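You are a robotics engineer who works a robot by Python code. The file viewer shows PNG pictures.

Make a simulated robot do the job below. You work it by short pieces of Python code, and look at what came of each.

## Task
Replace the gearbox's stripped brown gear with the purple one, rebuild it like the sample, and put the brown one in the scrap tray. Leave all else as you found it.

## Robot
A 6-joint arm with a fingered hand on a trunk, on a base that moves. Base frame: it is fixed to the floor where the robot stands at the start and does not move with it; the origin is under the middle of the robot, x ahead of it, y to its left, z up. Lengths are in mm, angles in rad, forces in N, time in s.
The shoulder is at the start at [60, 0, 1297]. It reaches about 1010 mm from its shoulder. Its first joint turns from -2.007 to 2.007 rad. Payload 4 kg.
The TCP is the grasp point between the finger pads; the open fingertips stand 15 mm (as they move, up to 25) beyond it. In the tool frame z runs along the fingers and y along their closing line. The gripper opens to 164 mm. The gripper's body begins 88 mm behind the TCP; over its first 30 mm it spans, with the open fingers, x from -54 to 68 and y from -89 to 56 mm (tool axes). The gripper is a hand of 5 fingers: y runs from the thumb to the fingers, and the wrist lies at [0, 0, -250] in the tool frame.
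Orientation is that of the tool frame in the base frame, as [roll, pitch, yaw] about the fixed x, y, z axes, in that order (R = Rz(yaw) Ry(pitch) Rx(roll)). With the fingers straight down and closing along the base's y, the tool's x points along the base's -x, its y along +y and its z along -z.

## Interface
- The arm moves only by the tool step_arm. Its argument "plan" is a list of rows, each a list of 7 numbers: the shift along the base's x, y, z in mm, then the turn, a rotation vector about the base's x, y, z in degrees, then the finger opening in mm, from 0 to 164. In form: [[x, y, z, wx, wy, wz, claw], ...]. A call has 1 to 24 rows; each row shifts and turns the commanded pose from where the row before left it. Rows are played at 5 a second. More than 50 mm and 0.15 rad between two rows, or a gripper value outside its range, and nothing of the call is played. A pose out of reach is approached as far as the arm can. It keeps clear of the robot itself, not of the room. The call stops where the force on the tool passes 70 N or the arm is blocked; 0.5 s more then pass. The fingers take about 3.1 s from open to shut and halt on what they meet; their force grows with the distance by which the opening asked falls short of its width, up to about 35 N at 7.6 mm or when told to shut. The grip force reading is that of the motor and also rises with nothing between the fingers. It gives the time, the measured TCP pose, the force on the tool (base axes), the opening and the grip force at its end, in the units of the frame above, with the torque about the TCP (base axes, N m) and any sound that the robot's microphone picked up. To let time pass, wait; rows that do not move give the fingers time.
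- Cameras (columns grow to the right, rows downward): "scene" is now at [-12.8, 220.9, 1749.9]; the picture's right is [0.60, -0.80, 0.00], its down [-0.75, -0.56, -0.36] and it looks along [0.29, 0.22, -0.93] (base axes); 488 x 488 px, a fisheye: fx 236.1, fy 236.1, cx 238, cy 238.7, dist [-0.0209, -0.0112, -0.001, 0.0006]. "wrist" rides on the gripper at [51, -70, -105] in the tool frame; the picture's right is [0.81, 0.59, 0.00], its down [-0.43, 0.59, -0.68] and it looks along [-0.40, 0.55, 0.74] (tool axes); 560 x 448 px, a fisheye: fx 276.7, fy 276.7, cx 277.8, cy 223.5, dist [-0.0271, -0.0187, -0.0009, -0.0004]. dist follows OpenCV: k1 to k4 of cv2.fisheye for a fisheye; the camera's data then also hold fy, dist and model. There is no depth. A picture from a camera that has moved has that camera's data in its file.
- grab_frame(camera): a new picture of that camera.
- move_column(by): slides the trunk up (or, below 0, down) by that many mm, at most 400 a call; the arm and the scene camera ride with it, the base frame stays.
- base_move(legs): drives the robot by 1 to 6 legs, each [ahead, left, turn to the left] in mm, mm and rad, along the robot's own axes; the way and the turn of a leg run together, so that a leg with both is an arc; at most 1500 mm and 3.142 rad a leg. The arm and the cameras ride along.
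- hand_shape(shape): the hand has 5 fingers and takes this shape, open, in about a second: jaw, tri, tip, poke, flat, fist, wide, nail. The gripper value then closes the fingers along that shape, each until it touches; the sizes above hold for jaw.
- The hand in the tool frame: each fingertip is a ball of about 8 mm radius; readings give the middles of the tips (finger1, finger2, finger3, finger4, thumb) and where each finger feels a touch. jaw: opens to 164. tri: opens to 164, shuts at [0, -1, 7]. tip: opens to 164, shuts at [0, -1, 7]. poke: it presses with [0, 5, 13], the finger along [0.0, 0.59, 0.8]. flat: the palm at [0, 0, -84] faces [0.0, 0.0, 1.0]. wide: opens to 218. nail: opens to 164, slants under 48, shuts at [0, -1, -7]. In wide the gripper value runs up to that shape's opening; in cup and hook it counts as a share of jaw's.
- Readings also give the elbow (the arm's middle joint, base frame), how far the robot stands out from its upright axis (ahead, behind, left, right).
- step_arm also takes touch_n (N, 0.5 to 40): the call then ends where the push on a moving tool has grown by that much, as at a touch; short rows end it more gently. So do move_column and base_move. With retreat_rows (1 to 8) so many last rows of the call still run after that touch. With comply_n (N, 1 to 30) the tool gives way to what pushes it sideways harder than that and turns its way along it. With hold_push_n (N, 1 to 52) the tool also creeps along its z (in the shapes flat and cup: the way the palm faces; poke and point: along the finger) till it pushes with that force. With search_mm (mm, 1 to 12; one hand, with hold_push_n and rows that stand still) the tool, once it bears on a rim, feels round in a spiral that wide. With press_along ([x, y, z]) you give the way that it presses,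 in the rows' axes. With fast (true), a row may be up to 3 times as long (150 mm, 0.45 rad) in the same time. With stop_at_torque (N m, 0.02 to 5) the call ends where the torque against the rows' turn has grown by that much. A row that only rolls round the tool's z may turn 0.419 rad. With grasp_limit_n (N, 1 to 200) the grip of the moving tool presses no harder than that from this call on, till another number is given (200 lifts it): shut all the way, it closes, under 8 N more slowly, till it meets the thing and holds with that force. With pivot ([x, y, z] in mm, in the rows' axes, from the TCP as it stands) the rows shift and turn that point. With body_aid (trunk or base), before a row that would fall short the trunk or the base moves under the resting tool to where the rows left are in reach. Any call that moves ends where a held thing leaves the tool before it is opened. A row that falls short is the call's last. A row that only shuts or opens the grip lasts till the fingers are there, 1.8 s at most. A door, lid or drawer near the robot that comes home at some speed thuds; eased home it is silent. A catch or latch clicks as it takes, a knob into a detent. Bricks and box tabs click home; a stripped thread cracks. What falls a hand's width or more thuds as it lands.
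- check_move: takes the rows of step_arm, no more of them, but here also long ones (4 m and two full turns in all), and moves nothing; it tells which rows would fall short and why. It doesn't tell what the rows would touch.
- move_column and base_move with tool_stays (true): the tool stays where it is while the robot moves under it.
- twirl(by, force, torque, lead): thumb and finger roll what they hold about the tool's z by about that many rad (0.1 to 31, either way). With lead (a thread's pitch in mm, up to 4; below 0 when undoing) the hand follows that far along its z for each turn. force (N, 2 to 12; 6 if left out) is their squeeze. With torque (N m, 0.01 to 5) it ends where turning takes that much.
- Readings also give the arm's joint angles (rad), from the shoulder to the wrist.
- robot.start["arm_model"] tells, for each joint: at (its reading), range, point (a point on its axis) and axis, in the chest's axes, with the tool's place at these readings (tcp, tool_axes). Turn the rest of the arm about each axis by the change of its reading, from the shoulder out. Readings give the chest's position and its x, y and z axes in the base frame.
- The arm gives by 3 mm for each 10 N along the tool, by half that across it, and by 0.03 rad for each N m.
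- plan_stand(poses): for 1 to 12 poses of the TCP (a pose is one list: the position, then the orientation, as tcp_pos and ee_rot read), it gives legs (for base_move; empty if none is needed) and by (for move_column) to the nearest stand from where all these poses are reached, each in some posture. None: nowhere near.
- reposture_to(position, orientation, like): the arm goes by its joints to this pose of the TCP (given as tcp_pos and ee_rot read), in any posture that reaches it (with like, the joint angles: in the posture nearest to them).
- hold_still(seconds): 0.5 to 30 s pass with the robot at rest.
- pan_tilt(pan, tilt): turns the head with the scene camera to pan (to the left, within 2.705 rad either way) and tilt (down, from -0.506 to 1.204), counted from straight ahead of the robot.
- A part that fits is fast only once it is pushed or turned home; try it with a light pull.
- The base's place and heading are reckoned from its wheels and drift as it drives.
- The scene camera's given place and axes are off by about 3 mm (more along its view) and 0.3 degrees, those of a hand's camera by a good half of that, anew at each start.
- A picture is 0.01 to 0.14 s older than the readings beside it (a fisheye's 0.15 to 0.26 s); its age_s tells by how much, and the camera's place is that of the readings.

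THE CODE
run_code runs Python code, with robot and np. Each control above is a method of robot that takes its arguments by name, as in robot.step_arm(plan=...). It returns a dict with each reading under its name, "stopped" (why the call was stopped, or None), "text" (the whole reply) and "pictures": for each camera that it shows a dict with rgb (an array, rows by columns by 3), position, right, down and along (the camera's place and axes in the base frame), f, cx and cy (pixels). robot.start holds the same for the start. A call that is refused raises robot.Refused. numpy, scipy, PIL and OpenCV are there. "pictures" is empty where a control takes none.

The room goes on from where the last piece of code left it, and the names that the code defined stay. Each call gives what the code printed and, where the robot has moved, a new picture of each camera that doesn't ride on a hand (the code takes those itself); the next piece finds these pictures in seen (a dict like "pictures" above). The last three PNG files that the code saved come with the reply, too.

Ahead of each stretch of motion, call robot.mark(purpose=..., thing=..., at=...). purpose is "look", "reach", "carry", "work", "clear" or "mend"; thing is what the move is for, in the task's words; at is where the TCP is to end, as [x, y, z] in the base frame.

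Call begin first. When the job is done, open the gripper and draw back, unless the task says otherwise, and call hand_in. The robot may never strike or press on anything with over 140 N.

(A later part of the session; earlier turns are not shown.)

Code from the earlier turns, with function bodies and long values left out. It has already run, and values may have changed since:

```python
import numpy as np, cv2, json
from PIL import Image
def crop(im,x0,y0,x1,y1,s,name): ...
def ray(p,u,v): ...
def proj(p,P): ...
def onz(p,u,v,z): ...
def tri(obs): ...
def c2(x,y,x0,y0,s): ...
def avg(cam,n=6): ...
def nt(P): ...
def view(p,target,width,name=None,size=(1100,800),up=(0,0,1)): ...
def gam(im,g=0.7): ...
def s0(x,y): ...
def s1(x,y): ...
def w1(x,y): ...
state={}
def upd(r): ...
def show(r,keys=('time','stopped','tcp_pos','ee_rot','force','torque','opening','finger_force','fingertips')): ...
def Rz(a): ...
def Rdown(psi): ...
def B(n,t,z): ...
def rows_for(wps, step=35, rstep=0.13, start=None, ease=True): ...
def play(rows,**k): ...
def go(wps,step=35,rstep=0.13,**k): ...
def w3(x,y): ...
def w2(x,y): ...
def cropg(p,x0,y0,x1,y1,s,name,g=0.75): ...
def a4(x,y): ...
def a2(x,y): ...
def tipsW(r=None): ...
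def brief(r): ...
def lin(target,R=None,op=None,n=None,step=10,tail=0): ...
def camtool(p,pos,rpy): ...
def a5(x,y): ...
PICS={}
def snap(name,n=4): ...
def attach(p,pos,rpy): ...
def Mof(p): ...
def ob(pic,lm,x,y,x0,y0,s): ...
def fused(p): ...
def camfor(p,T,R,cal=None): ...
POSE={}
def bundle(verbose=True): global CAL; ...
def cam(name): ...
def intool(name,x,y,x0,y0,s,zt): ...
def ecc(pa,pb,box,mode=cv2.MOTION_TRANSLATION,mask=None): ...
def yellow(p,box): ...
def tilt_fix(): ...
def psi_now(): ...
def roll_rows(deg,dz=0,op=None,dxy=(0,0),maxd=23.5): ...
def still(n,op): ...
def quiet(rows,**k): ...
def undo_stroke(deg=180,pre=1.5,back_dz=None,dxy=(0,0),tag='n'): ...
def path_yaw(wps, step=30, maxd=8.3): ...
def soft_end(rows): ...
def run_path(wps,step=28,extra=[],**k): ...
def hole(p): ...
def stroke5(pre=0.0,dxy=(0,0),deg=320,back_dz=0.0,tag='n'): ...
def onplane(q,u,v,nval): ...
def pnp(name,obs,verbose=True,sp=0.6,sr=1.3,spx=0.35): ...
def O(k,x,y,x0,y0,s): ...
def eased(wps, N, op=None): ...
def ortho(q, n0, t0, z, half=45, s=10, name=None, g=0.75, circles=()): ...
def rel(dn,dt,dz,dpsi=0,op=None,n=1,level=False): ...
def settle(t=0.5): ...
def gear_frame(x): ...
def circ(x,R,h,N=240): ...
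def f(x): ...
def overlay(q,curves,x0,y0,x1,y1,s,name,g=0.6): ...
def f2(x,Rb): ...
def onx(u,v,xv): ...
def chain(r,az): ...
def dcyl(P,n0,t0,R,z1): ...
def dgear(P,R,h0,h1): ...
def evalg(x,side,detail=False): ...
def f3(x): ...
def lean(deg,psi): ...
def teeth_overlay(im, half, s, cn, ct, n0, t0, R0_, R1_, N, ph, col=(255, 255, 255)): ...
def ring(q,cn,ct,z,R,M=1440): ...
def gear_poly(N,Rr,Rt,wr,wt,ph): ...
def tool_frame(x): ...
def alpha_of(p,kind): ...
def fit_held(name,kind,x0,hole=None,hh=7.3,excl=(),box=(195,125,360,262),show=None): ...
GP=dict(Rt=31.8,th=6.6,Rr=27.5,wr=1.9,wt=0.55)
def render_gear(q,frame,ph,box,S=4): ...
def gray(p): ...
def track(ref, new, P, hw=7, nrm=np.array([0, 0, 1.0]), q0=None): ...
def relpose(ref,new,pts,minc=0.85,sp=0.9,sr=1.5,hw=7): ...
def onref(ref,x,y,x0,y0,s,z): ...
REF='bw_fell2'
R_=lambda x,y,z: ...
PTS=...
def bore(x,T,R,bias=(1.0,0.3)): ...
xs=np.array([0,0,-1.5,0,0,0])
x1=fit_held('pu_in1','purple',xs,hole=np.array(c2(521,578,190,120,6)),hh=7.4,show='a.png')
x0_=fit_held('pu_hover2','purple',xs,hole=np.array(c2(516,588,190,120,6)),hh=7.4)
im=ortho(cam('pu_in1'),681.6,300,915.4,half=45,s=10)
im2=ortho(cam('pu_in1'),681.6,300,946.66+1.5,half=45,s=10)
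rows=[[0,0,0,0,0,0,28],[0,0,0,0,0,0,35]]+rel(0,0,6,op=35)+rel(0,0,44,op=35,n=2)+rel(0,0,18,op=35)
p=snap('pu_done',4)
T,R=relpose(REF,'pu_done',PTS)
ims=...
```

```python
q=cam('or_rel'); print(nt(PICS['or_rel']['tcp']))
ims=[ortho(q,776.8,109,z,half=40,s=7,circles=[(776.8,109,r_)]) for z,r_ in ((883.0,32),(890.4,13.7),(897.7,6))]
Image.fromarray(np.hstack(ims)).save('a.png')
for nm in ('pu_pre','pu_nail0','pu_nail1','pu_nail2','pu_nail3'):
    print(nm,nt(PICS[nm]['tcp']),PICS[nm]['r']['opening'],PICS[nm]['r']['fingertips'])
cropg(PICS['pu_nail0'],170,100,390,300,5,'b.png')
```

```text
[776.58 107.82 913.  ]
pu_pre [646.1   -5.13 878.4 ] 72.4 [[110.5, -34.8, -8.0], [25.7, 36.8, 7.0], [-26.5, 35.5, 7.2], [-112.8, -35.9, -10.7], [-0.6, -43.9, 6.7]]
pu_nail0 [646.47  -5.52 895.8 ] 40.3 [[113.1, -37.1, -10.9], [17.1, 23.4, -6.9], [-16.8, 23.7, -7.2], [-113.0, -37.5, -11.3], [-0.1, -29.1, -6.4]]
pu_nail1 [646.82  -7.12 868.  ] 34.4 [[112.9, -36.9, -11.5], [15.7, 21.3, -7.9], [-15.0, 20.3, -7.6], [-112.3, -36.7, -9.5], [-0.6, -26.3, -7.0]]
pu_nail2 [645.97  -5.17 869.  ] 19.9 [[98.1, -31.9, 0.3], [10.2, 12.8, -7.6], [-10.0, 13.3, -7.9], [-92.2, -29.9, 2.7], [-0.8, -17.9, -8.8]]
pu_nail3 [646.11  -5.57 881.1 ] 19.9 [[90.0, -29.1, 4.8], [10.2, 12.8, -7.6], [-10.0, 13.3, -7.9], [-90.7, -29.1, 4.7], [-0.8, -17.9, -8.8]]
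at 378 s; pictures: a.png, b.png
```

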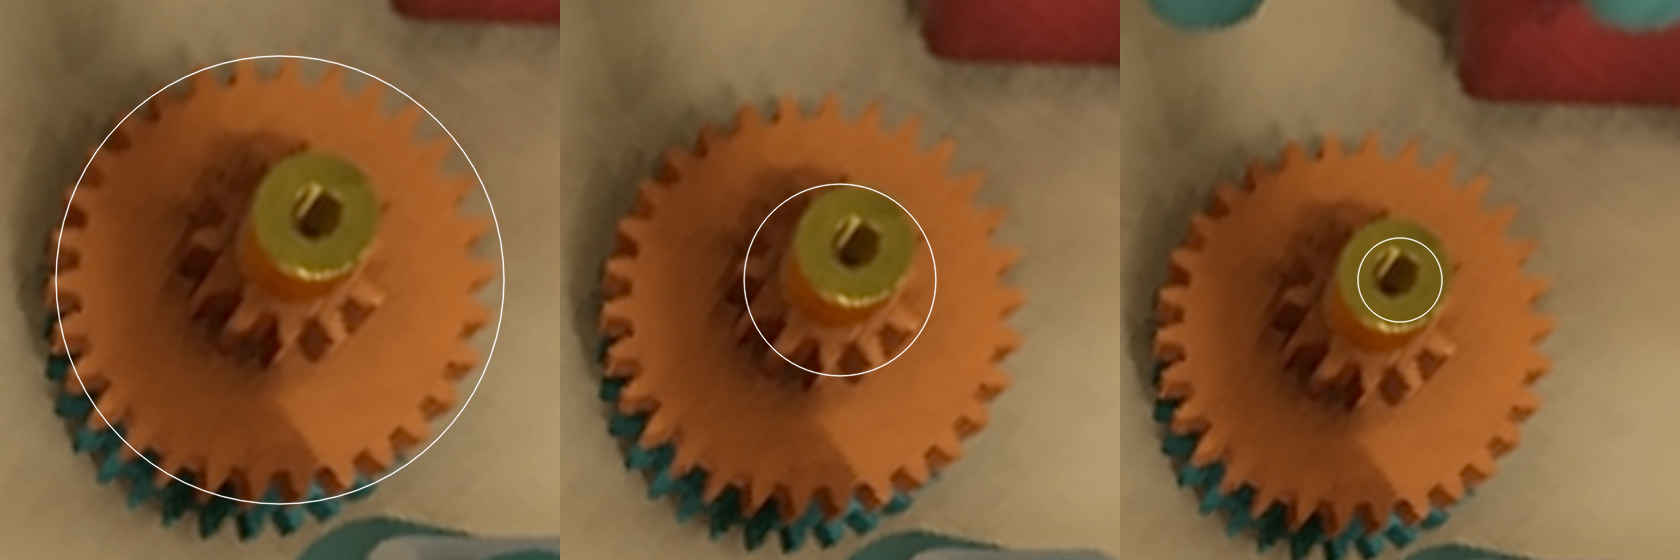

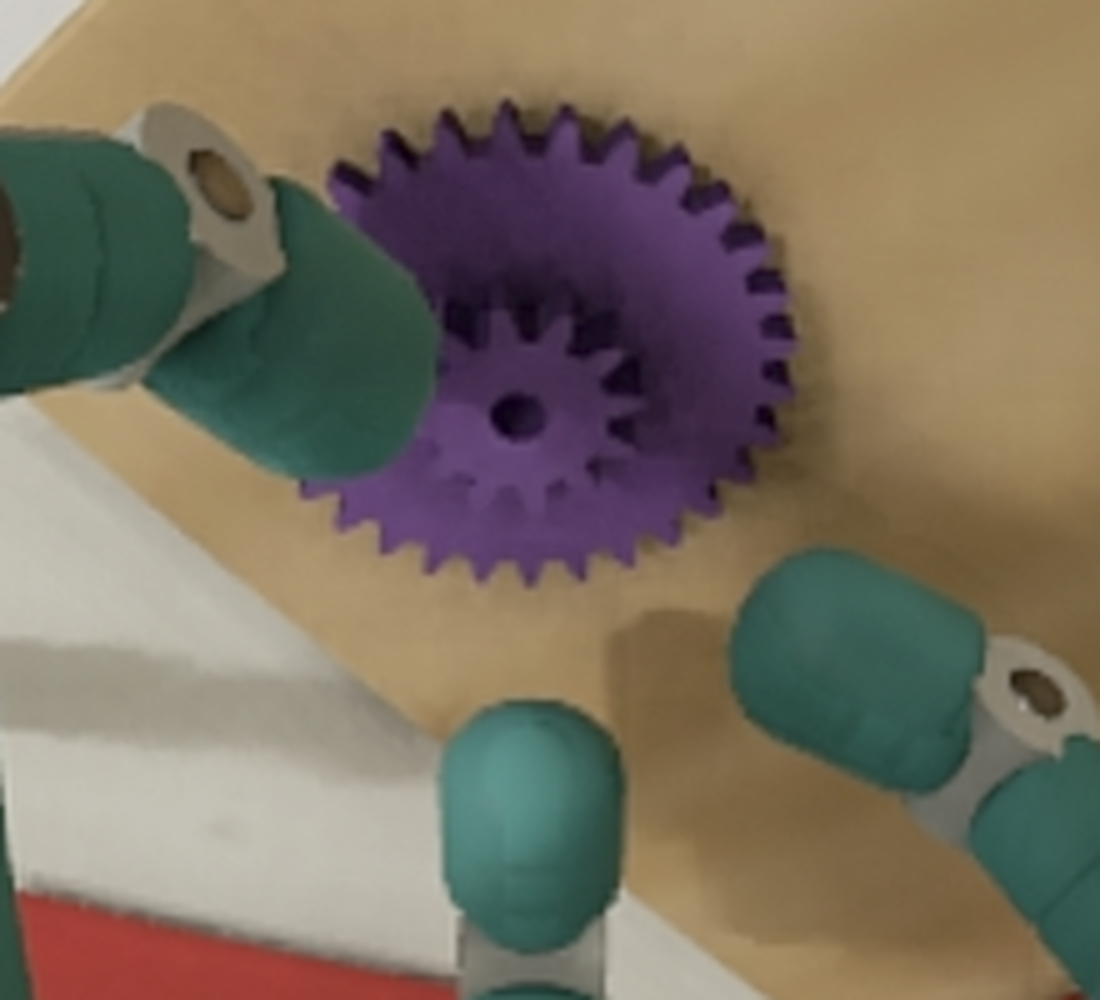

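```python
import linecache
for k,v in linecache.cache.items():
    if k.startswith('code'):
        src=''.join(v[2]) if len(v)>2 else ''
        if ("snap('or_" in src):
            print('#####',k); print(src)
for nm in ('or_pre','or_grip','or_up','or_down','or_rel'):
    r=PICS[nm]['r']; print(nm,nt(PICS[nm]['tcp']),r['opening'],r['fingertips'],r.get('touch'))
```

```text
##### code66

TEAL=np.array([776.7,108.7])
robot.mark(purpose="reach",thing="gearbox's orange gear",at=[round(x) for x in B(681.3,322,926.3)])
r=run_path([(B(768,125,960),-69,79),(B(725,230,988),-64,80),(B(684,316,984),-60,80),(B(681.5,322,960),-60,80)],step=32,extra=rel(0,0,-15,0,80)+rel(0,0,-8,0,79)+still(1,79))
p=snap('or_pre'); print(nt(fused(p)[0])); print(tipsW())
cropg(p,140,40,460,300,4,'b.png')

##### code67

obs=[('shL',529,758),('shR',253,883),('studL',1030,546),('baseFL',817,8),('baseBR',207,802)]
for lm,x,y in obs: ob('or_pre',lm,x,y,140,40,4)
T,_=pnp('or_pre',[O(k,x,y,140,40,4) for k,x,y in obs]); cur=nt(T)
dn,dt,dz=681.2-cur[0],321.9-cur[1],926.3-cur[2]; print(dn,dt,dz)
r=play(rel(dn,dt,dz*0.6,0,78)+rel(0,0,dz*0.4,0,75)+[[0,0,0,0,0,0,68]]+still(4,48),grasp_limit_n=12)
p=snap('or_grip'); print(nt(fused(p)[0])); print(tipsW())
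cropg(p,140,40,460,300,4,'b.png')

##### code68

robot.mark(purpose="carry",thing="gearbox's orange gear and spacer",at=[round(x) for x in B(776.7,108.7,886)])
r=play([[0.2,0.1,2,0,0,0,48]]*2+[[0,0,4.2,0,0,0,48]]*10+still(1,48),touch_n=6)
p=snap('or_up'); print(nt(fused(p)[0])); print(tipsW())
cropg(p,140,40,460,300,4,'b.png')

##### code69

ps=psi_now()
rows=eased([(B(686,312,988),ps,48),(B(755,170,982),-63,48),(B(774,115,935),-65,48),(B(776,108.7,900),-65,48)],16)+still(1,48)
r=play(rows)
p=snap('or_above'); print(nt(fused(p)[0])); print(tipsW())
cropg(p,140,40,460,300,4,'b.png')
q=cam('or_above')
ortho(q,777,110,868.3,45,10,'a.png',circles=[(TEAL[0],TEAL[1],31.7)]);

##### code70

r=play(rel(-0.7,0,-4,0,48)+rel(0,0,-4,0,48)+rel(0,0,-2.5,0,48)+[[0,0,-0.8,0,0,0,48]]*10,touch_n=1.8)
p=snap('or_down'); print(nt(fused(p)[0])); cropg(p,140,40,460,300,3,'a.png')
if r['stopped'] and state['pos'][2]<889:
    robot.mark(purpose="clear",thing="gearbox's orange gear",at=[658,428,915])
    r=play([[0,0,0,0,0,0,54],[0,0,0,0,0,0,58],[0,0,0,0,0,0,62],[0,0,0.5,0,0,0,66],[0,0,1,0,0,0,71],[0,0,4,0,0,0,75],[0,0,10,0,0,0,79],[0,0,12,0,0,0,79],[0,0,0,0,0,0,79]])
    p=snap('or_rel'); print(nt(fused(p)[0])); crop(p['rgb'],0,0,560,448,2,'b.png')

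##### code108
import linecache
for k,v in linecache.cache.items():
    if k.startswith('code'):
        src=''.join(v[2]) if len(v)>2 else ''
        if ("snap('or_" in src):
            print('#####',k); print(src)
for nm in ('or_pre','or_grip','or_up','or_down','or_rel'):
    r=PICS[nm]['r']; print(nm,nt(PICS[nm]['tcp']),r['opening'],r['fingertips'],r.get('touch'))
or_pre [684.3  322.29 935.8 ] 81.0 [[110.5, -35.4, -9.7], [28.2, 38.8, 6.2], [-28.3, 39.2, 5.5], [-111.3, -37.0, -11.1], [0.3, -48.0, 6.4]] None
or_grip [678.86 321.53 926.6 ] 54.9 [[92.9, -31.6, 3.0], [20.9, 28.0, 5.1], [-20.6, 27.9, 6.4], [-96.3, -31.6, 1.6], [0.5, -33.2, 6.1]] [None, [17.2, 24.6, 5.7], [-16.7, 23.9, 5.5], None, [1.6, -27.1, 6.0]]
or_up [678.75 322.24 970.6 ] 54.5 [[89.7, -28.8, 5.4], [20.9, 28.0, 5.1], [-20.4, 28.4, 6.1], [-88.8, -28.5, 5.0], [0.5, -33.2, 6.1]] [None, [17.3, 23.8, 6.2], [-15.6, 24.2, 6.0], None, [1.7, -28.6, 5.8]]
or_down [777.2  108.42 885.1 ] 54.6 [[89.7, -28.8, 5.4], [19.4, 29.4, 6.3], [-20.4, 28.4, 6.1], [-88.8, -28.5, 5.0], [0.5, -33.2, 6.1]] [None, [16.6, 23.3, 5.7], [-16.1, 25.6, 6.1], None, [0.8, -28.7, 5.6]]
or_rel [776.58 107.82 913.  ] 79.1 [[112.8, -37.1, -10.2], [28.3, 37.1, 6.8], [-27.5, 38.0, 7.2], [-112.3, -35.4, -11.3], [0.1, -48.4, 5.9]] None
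at 378 s; pictures: none, as the robot has not moved
```

```python
print(GP)
def wphase(name,x):
    R=(POSE[name] if name in POSE else fused(PICS[name]))[1]
    ex=nt(R[:,0]); a=np.degrees(np.arctan2(-ex[0],ex[1]))   # CCW from +t
    return (x[5]+a)%12, a
xr=fit_held('or_rel','orange',np.array([2,0,30,0,0,0]),box=(195,100,360,250),show='a.png')
print(bore(xr,*fused(PICS['or_rel'])),wphase('or_rel',xr))
xu=fit_held('or_up','orange',np.array([0,2,3.5,0,0,0]),show='b.png'); print(wphase('or_up',xu))
xd=fit_held('or_above','orange',np.array([0,2,3.5,0,0,0])); print(wphase('or_above',xd))
```

```text
{'Rt': 32, 'th': 6.4, 'Rr': 27.7, 'wr': 1.9, 'wt': 0.55}
or_rel wheel top [ 2.32  1.55 29.8 ] tilt [ 0.8  -0.74] phase 0.8 bottom hole [ 2.23  1.45 36.6 ] cost 1390.4 
(array([777.46, 110.36, 876.62]), array([-0.  ,  0.02,  1.  ])) (np.float64(0.7663072125116926), np.float64(0.01544913410777727))
or_up wheel top [0.42 1.42 3.4 ] tilt [ 1.24 -0.09] phase 1.3 bottom hole [ 0.41  1.27 10.19] cost 539.6 
(np.float64(5.991807518073185), np.float64(4.740091366766677))
or_above wheel top [1.93 1.41 2.41] tilt [-1.5  -3.56] phase 1.2 bottom hole [1.51 1.59 9.19] cost 1119.6 
(np.float64(0.9876938490354358), np.float64(-0.16560720519453664))
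at 378 s; pictures: a.png, b.png
```

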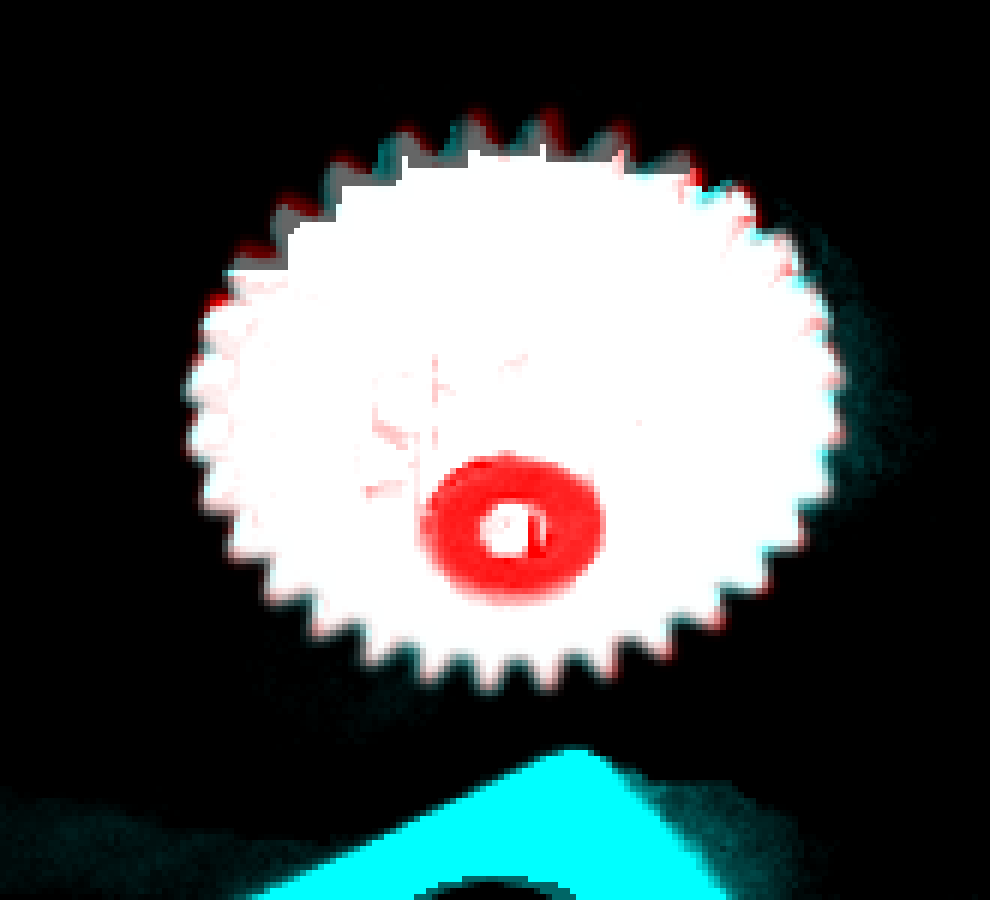

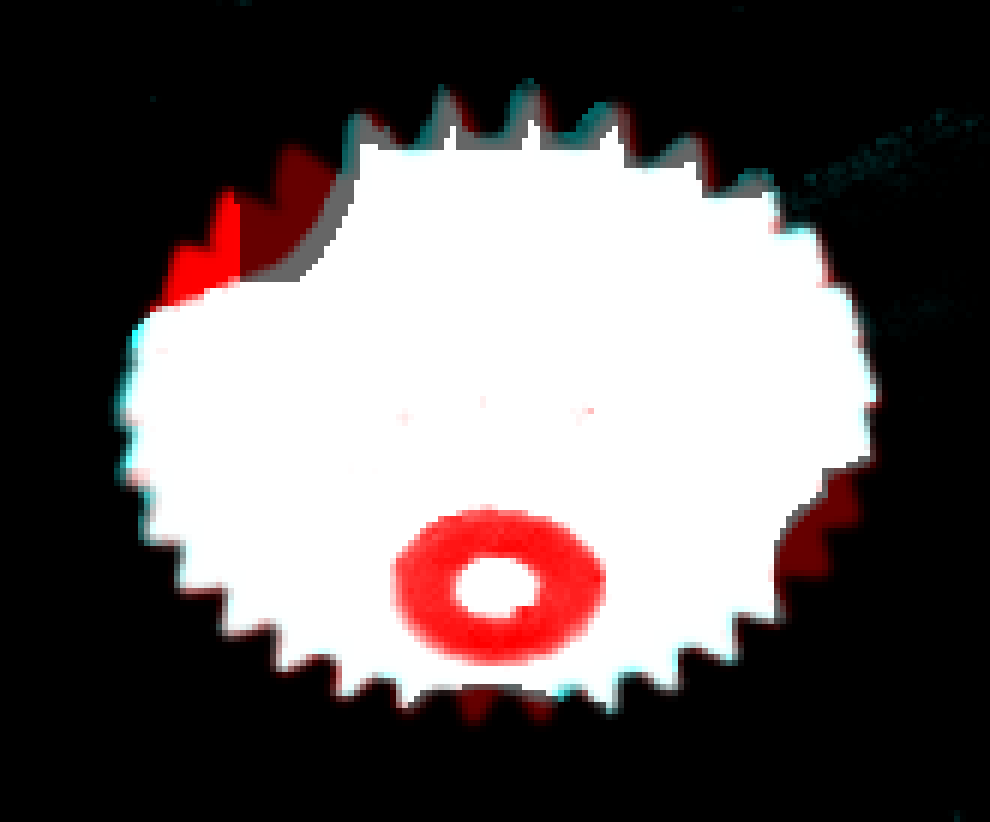

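```python
robot.mark(purpose="reach",thing="gearbox's orange gear and spacer",at=[round(float(x)) for x in B(776,110,885.5)])
r=upd(robot.hand_shape(shape='tip')); state['open']=r['opening']; print(r['opening'], tipsW()[:,2])
state['open']=min(164,r['opening'])
rows=eased([(B(700,250,988),-66,140),(B(758,150,975),-65.3,92),(B(774.5,113,940),-65,80),(B(776,110,911),-65,80)],13)
r=play(rows); settle()
p=snap('or2_pre',4)
xr=fit_held('or2_pre','orange',np.array([1,1,28,0,0,0]),box=(195,100,360,250),show='a.png')
print(nt(fused(p)[0]),bore(xr,*fused(p)),wphase('or2_pre',xr))
cropg(p,170,80,390,300,5,'b.png')
```

```text
160.6 [992.47 975.91 976.52 992.91 976.53]
time: 382.4 | tcp_pos: [655.4, 427.1, 911.8] | ee_rot: [-3.136, 0.001, 2.001] | force: [-0.5, -0.2, 0.5] | torque: [0.0, -0.02, 0.0] | opening: 79.5 | finger_force: 0.1 | fingertips: [[112.2, -37.1, -10.2], [28.1, 38.6, 7.4], [-28.0, 39.3, 7.0], [-112.8, -37.7, -9.4], [0.1, -47.8, 6.6]]
   nt [774.79 108.   911.8 ] dR [-0.19  0.27 -0.35]
or2_pre wheel top [ 2.31  2.73 26.6 ] tilt [ 0.13 -0.34] phase 1.3 bottom hole [ 2.27  2.71 33.4 ] cost 1835.3 
[774.54 108.19 911.24] (array([777.21, 110.39, 877.83]), array([-0.01,  0.01,  1.  ])) (np.float64(0.8803923937423), np.float64(-0.4370612699706232))
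at 383 s; pictures: scene, a.png, b.png
```

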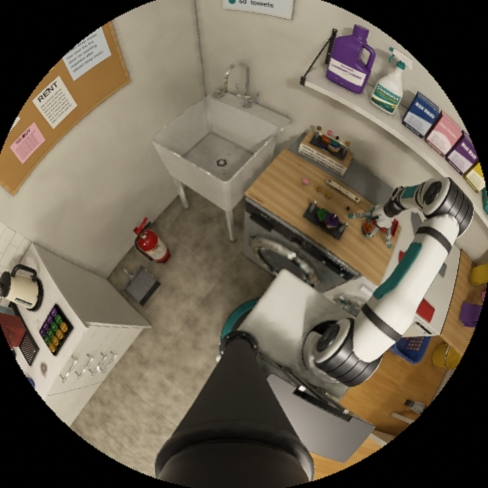

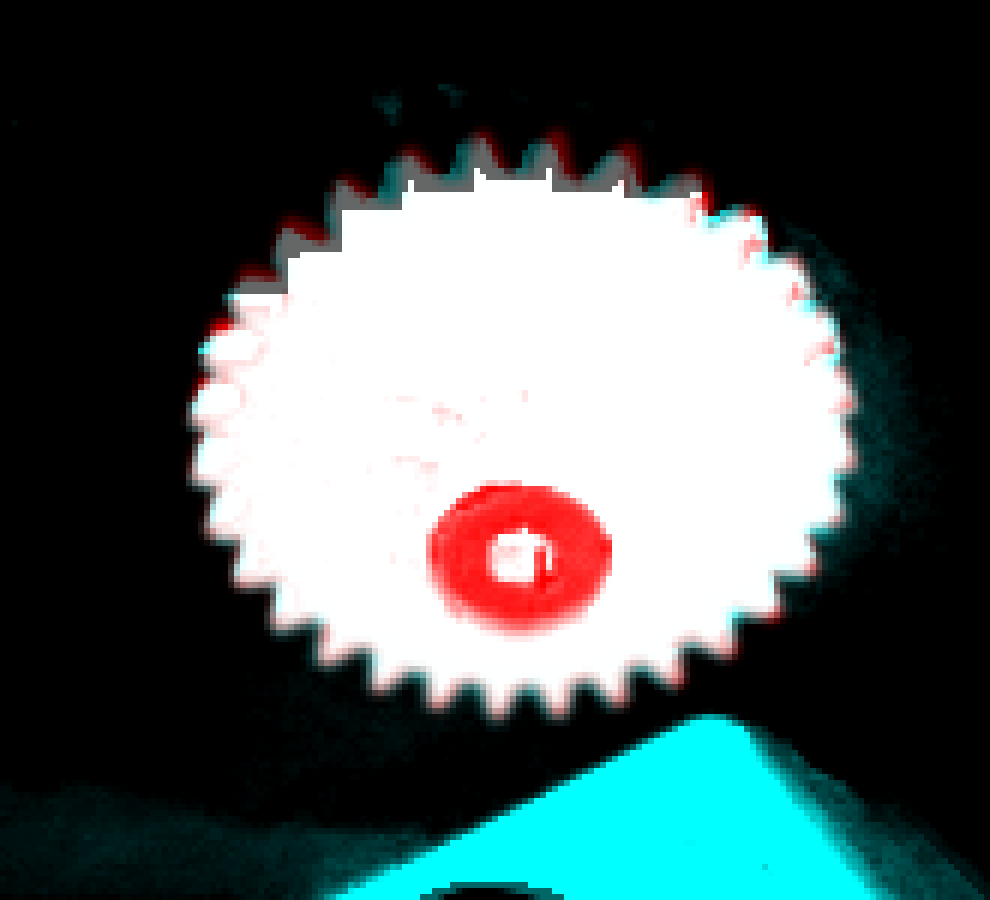

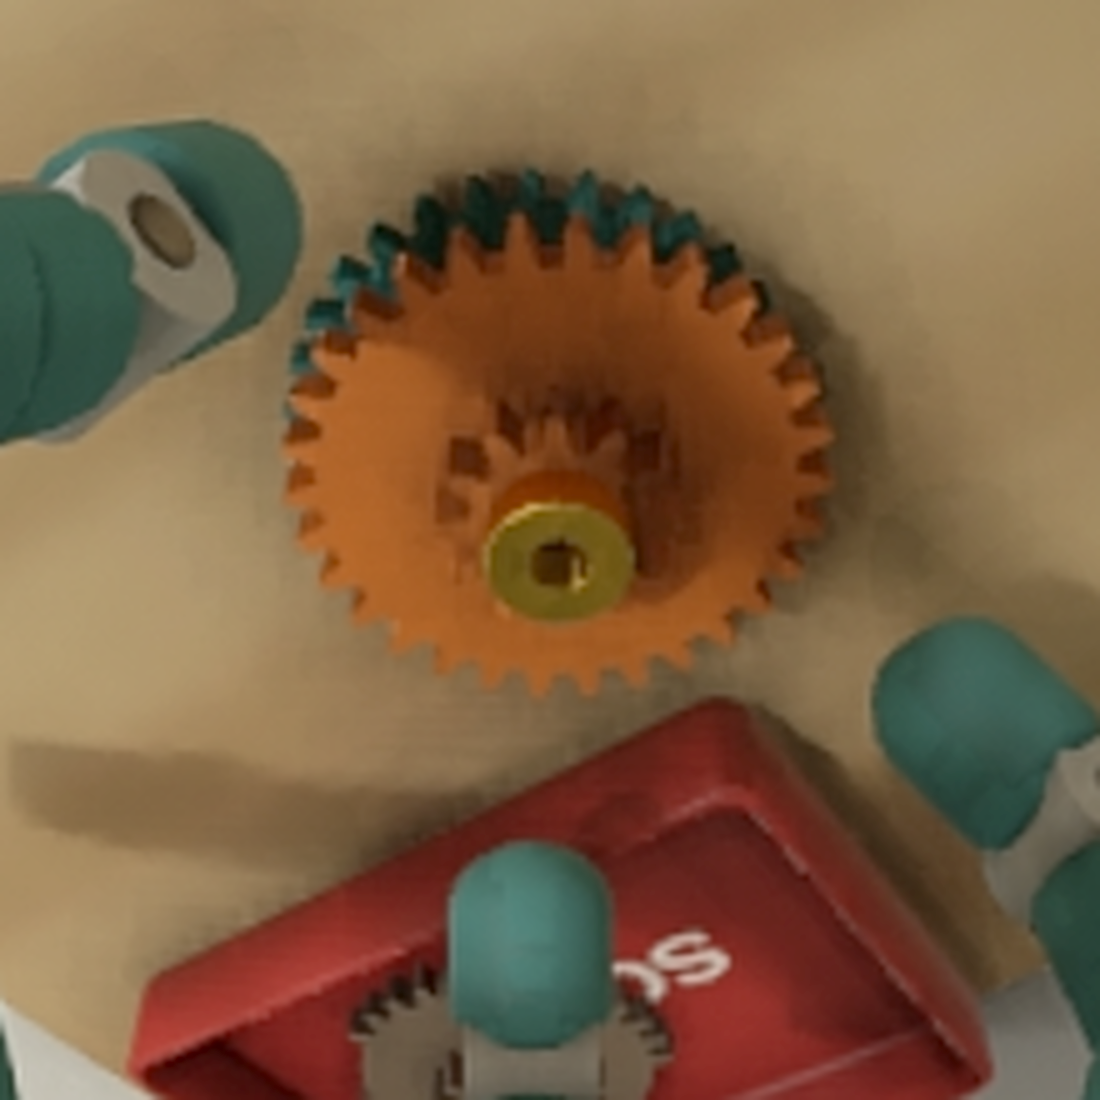

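```python
z0=nt(fused(p)[0])[2]; z0=(z0+state['pos'][2])/2
dz=885.2-z0
r=quiet(rel(1.1,1.6,dz*0.6,0.3,79)+rel(0,0,dz*0.3,0,77)+rel(0,0,dz*0.1,0,74))
print(nt(state['pos']),r['opening'],r['fingertips'])
e=885.2-state['pos'][2]
if abs(e)<2.5:
    r=play(rel(0,0,e*0.7 if abs(e)>0.7 else 0,0,68)+still(1,62)+still(4,48),grasp_limit_n=12)
    settle()
    p=snap('or2_grip',4)
    xg=fit_held('or2_grip','orange',np.array([0,1.5,3,0,0,0]),show='a.png')
    print(nt(fused(p)[0]),bore(xg,*fused(p)),wphase('or2_grip',xg))
    cropg(p,170,100,390,300,5,'b.png'); cropg(PICS['or_up'],170,100,390,300,5,'c.png')
```

```text
[775.41 110.25 884.6 ] 72.8 [[110.5, -35.7, -9.0], [24.3, 35.2, 6.1], [-25.8, 35.7, 5.5], [-109.4, -35.8, -8.1], [0.1, -43.1, 6.6]]
time: 386.3 | tcp_pos: [655.1, 429.3, 884.5] | ee_rot: [-3.139, -0.002, 2.01] | force: [-0.3, 0.8, -0.7] | mean force: [-0.26, -0.09, 0.11] | torque: [0.0, -0.01, 0.02] | opening: 55.2 | finger_force: 12.1 | fingertips: [[100.7, -32.7, -0.6], [20.1, 27.9, 5.9], [-20.0, 26.9, 6.3], [-101.2, -32.9, 0.3], [-0.2, -33.6, 6.1]] | touch: [-, [15.7, 24.1, 5.9], [-16.3, 22.7, 5.7], -, [1.4, -29.0, 6.1]]
   nt [775.45 110.12 884.5 ] dR [0.04 0.18 0.16]
or2_grip wheel top [ 1.89 -0.12 -0.78] tilt [ 0.41 -1.3 ] phase 1.0 bottom hole [ 1.74 -0.17  6.02] cost 1056.8 
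[775.87 110.9  883.82] (array([775.81, 112.61, 877.81]), array([-0.01,  0.03,  1.  ])) (np.float64(1.0281980065037792), np.float64(0.04746958806055591))
at 387 s; pictures: scene, a.png, b.png, c.png
```

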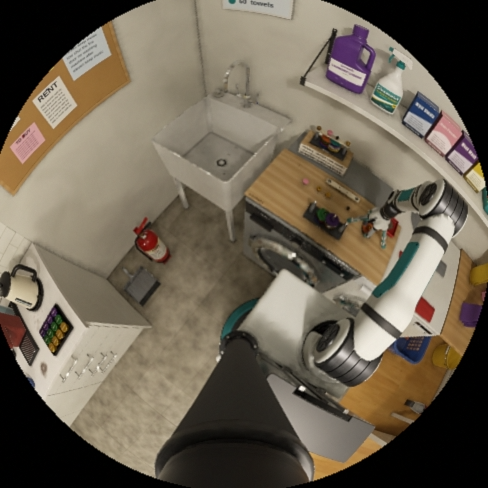

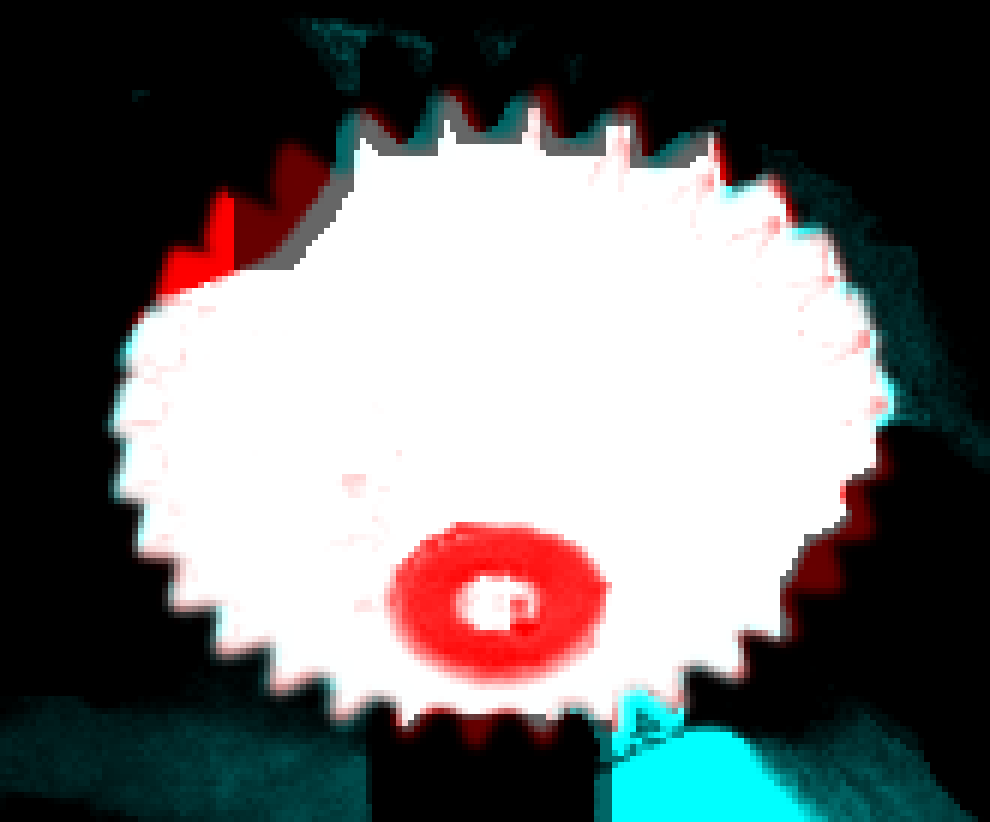

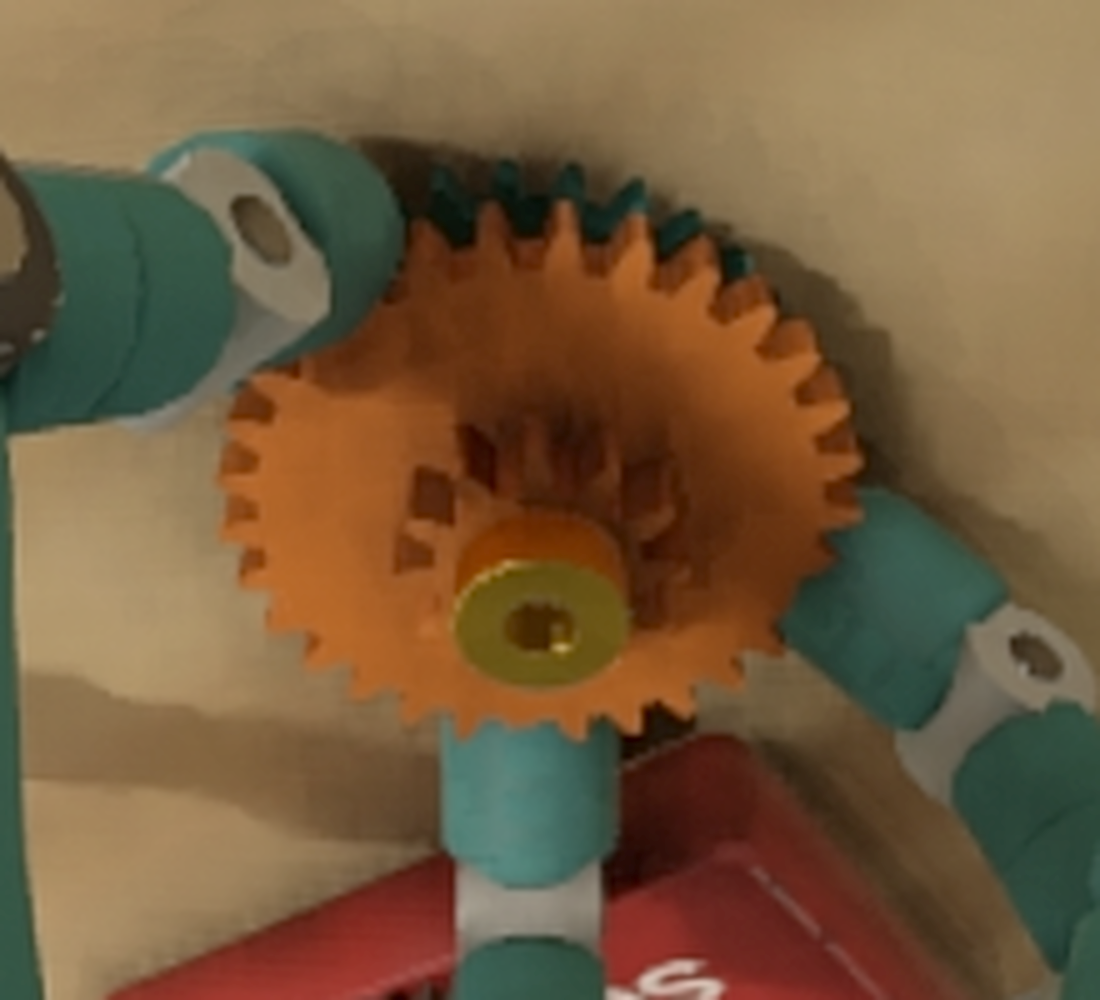

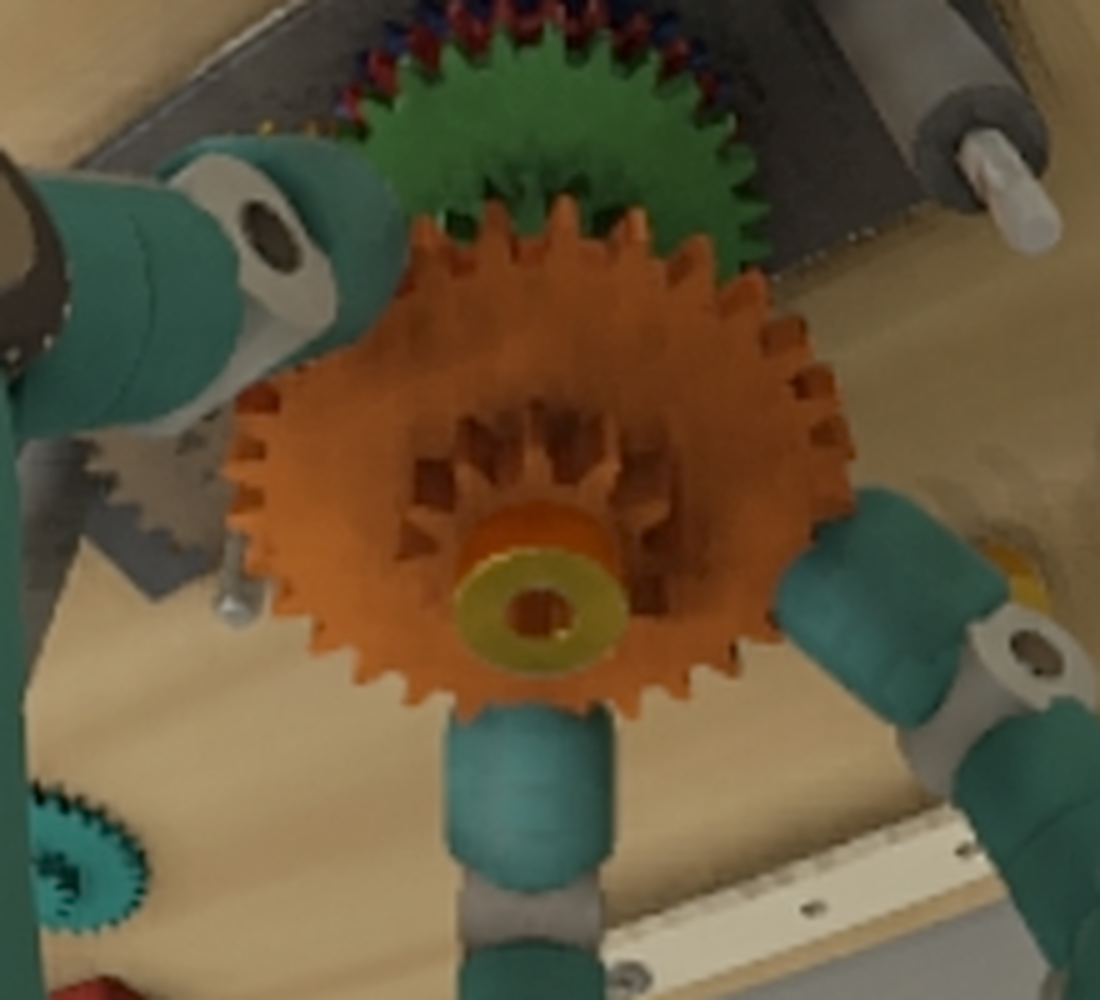

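```python
r=quiet([[0,0,0,0,0,0,56],[0,0,0,0,0,0,62],[0,0,0,0,0,0,65]]+rel(0,0,1.7,0,65)+still(1,65))
print(nt(state['pos']),r['opening'],r['fingertips'])
r=play(still(1,60)+still(4,48),grasp_limit_n=12)
settle()
p=snap('or2_grip2',4)
xg=fit_held('or2_grip2','orange',np.array([0,1.5,3,0,0,0]),excl=[[(290,235),(360,235),(360,262),(290,262)]],show='a.png')
print(nt(fused(p)[0]),bore(xg,*fused(p)),wphase('or2_grip2',xg))
cropg(p,170,100,390,300,5,'b.png')
```

```text
[776.26 110.18 884.8 ] 65.0 [[111.6, -36.5, -10.3], [24.5, 33.6, 6.3], [-24.2, 33.1, 6.9], [-111.0, -35.8, -8.5], [-0.4, -39.4, 6.1]]
time: 391.2 | tcp_pos: [655.8, 429.7, 884.7] | ee_rot: [-3.139, -0.002, 2.01] | force: [0.4, 0.6, -0.4] | mean force: [0.05, 0.08, -0.27] | torque: [0.0, 0.05, 0.04] | opening: 56.2 | finger_force: 12.0 | fingertips: [[99.9, -32.3, -0.6], [21.8, 28.8, 6.8], [-19.7, 26.6, 6.4], [-95.3, -31.1, 3.2], [-0.4, -34.0, 4.6]] | touch: [-, [17.0, 23.8, 6.4], [-15.2, 24.1, 6.0], -, [0.6, -28.3, 4.3]]
   nt [776.26 110.18 884.7 ] dR [0.04 0.18 0.16]
or2_grip2 wheel top [1.92 0.58 1.57] tilt [ 2.16 -1.04] phase 0.3 bottom hole [1.8  0.32 8.36] cost 585.8 
[775.7  110.54 884.97] (array([776.12, 112.32, 876.61]), array([0.02, 0.02, 1.  ])) (np.float64(0.3905385295843051), np.float64(0.05454902698068931))
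at 392 s; pictures: scene, a.png, b.png
```

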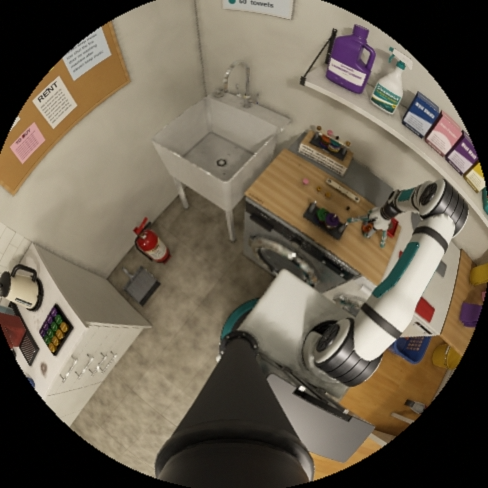

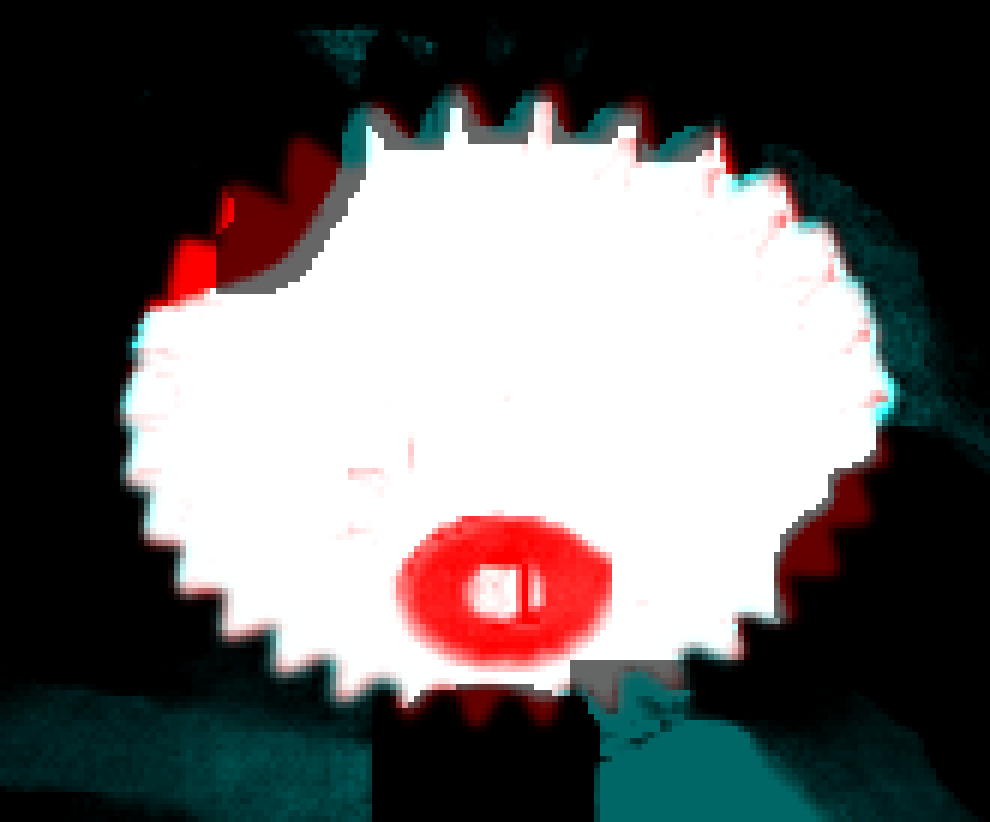

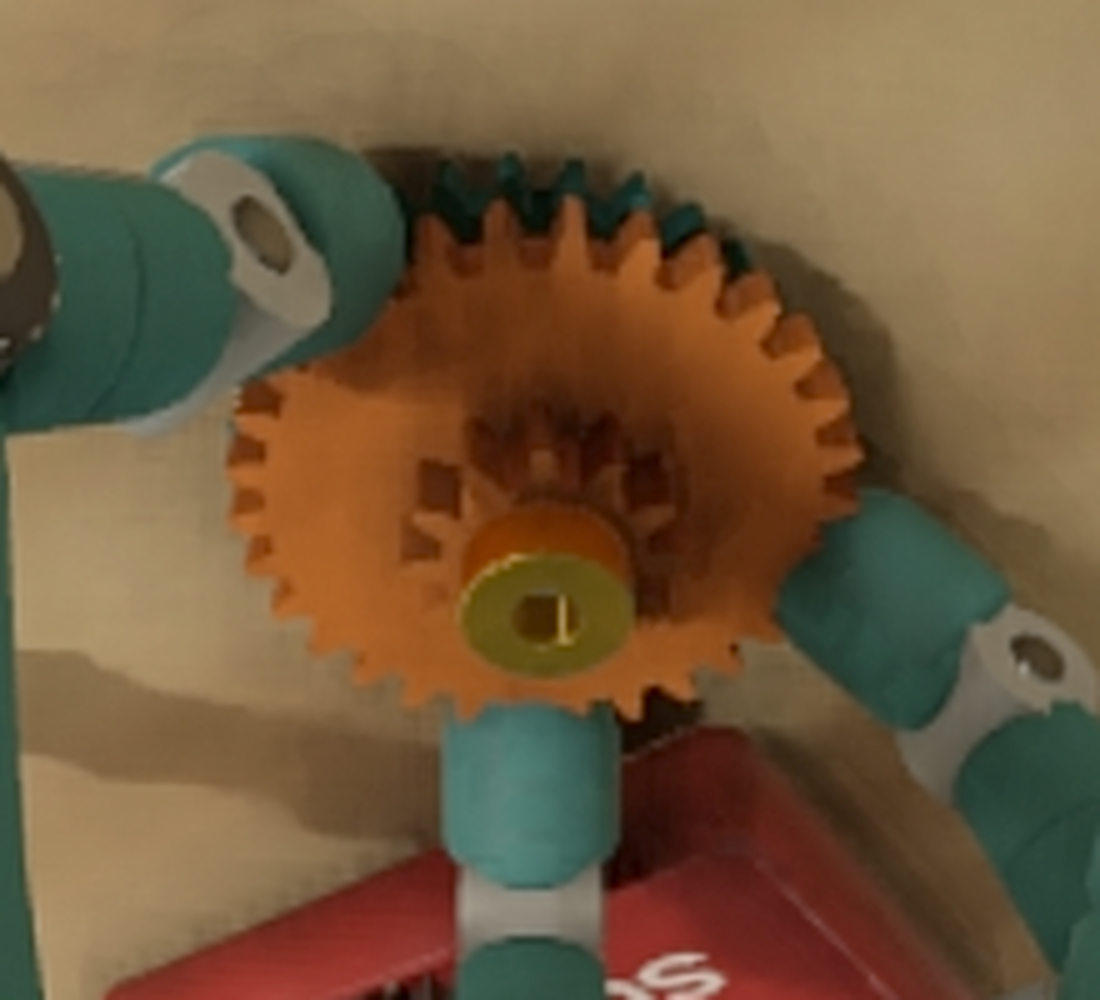

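```python
robot.mark(purpose="carry",thing="gearbox's orange gear and spacer",at=[round(float(x)) for x in B(680,321.5,926)])
c=nt(state['pos'])
rows=eased([(B(c[0],c[1],c[2]+15),-65,48),(B(773,116,940),-65,48),(B(753,172,984),-63,48),(B(688,306,988),-59.8,48),(B(680.3,321,972),-59.5,48)],20)
r=play(rows); settle()
p=snap('or2_hover',5)
xg=fit_held('or2_hover','orange',np.array([0.5,1.5,3,1,0,0]),show='a.png')
T,R=relpose('or_up','or2_hover',{k:v for k,v in PTS.items()}) if False else fused(p)
print(nt(T),psi_now(),bore(xg,T,R),wphase('or2_hover',xg))
Image.fromarray(cv2.resize(gam(p['rgb'],0.75),None,fx=2,fy=2,interpolation=cv2.INTER_LANCZOS4)).save('b.png')
cropg(p,170,100,390,300,5,'c.png'); print({k:nt(v) for k,v in PTS.items()})
```

```text
time: 396.0 | tcp_pos: [478.0, 579.6, 972.9] | ee_rot: [-3.137, 0.002, 2.106] | force: [-0.2, 0.3, 0.4] | torque: [-0.01, -0.02, -0.01] | opening: 55.3 | finger_force: 12.3 | fingertips: [[99.9, -32.3, -0.6], [20.0, 28.2, 5.5], [-19.7, 26.6, 6.4], [-90.3, -28.8, 4.8], [0.8, -34.3, 6.1]] | touch: [-, [17.6, 23.4, 5.8], [-15.8, 23.5, 6.7], -, [1.0, -29.2, 6.3]]
   nt [679.04 321.44 972.9 ] dR [-0.22  0.18  5.66]
or2_hover wheel top [1.07 0.74 2.82] tilt [ 1.38 -0.66] phase 0.7 bottom hole [0.99 0.58 9.61] cost 541.6 
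[679.07 321.36 973.9 ] -59.33561462813291 (array([679.63, 322.36, 964.28]), array([0.01, 0.02, 1.  ])) (np.float64(6.210360873837354), np.float64(5.517333136088729))
{'shL': array([680.89, 322.57, 956.  ]), 'studR': array([681.63, 223.59, 958.  ]), 'post': array([677.02, 376.17, 872.  ]), 'gteeth': array([695.32, 347.23, 908.  ]), 'gpin': array([673.73, 328.76, 915.  ]), 'yel': array([652.08, 285.18, 888.  ]), 'spacer': array([777.91, 108.96, 897.  ]), 'washer': array([886.78, 222.62, 878.  ]), 'gtop': array([653.68, 337.95, 903.  ])}
at 397 s; pictures: scene, a.png, b.png, c.png
```

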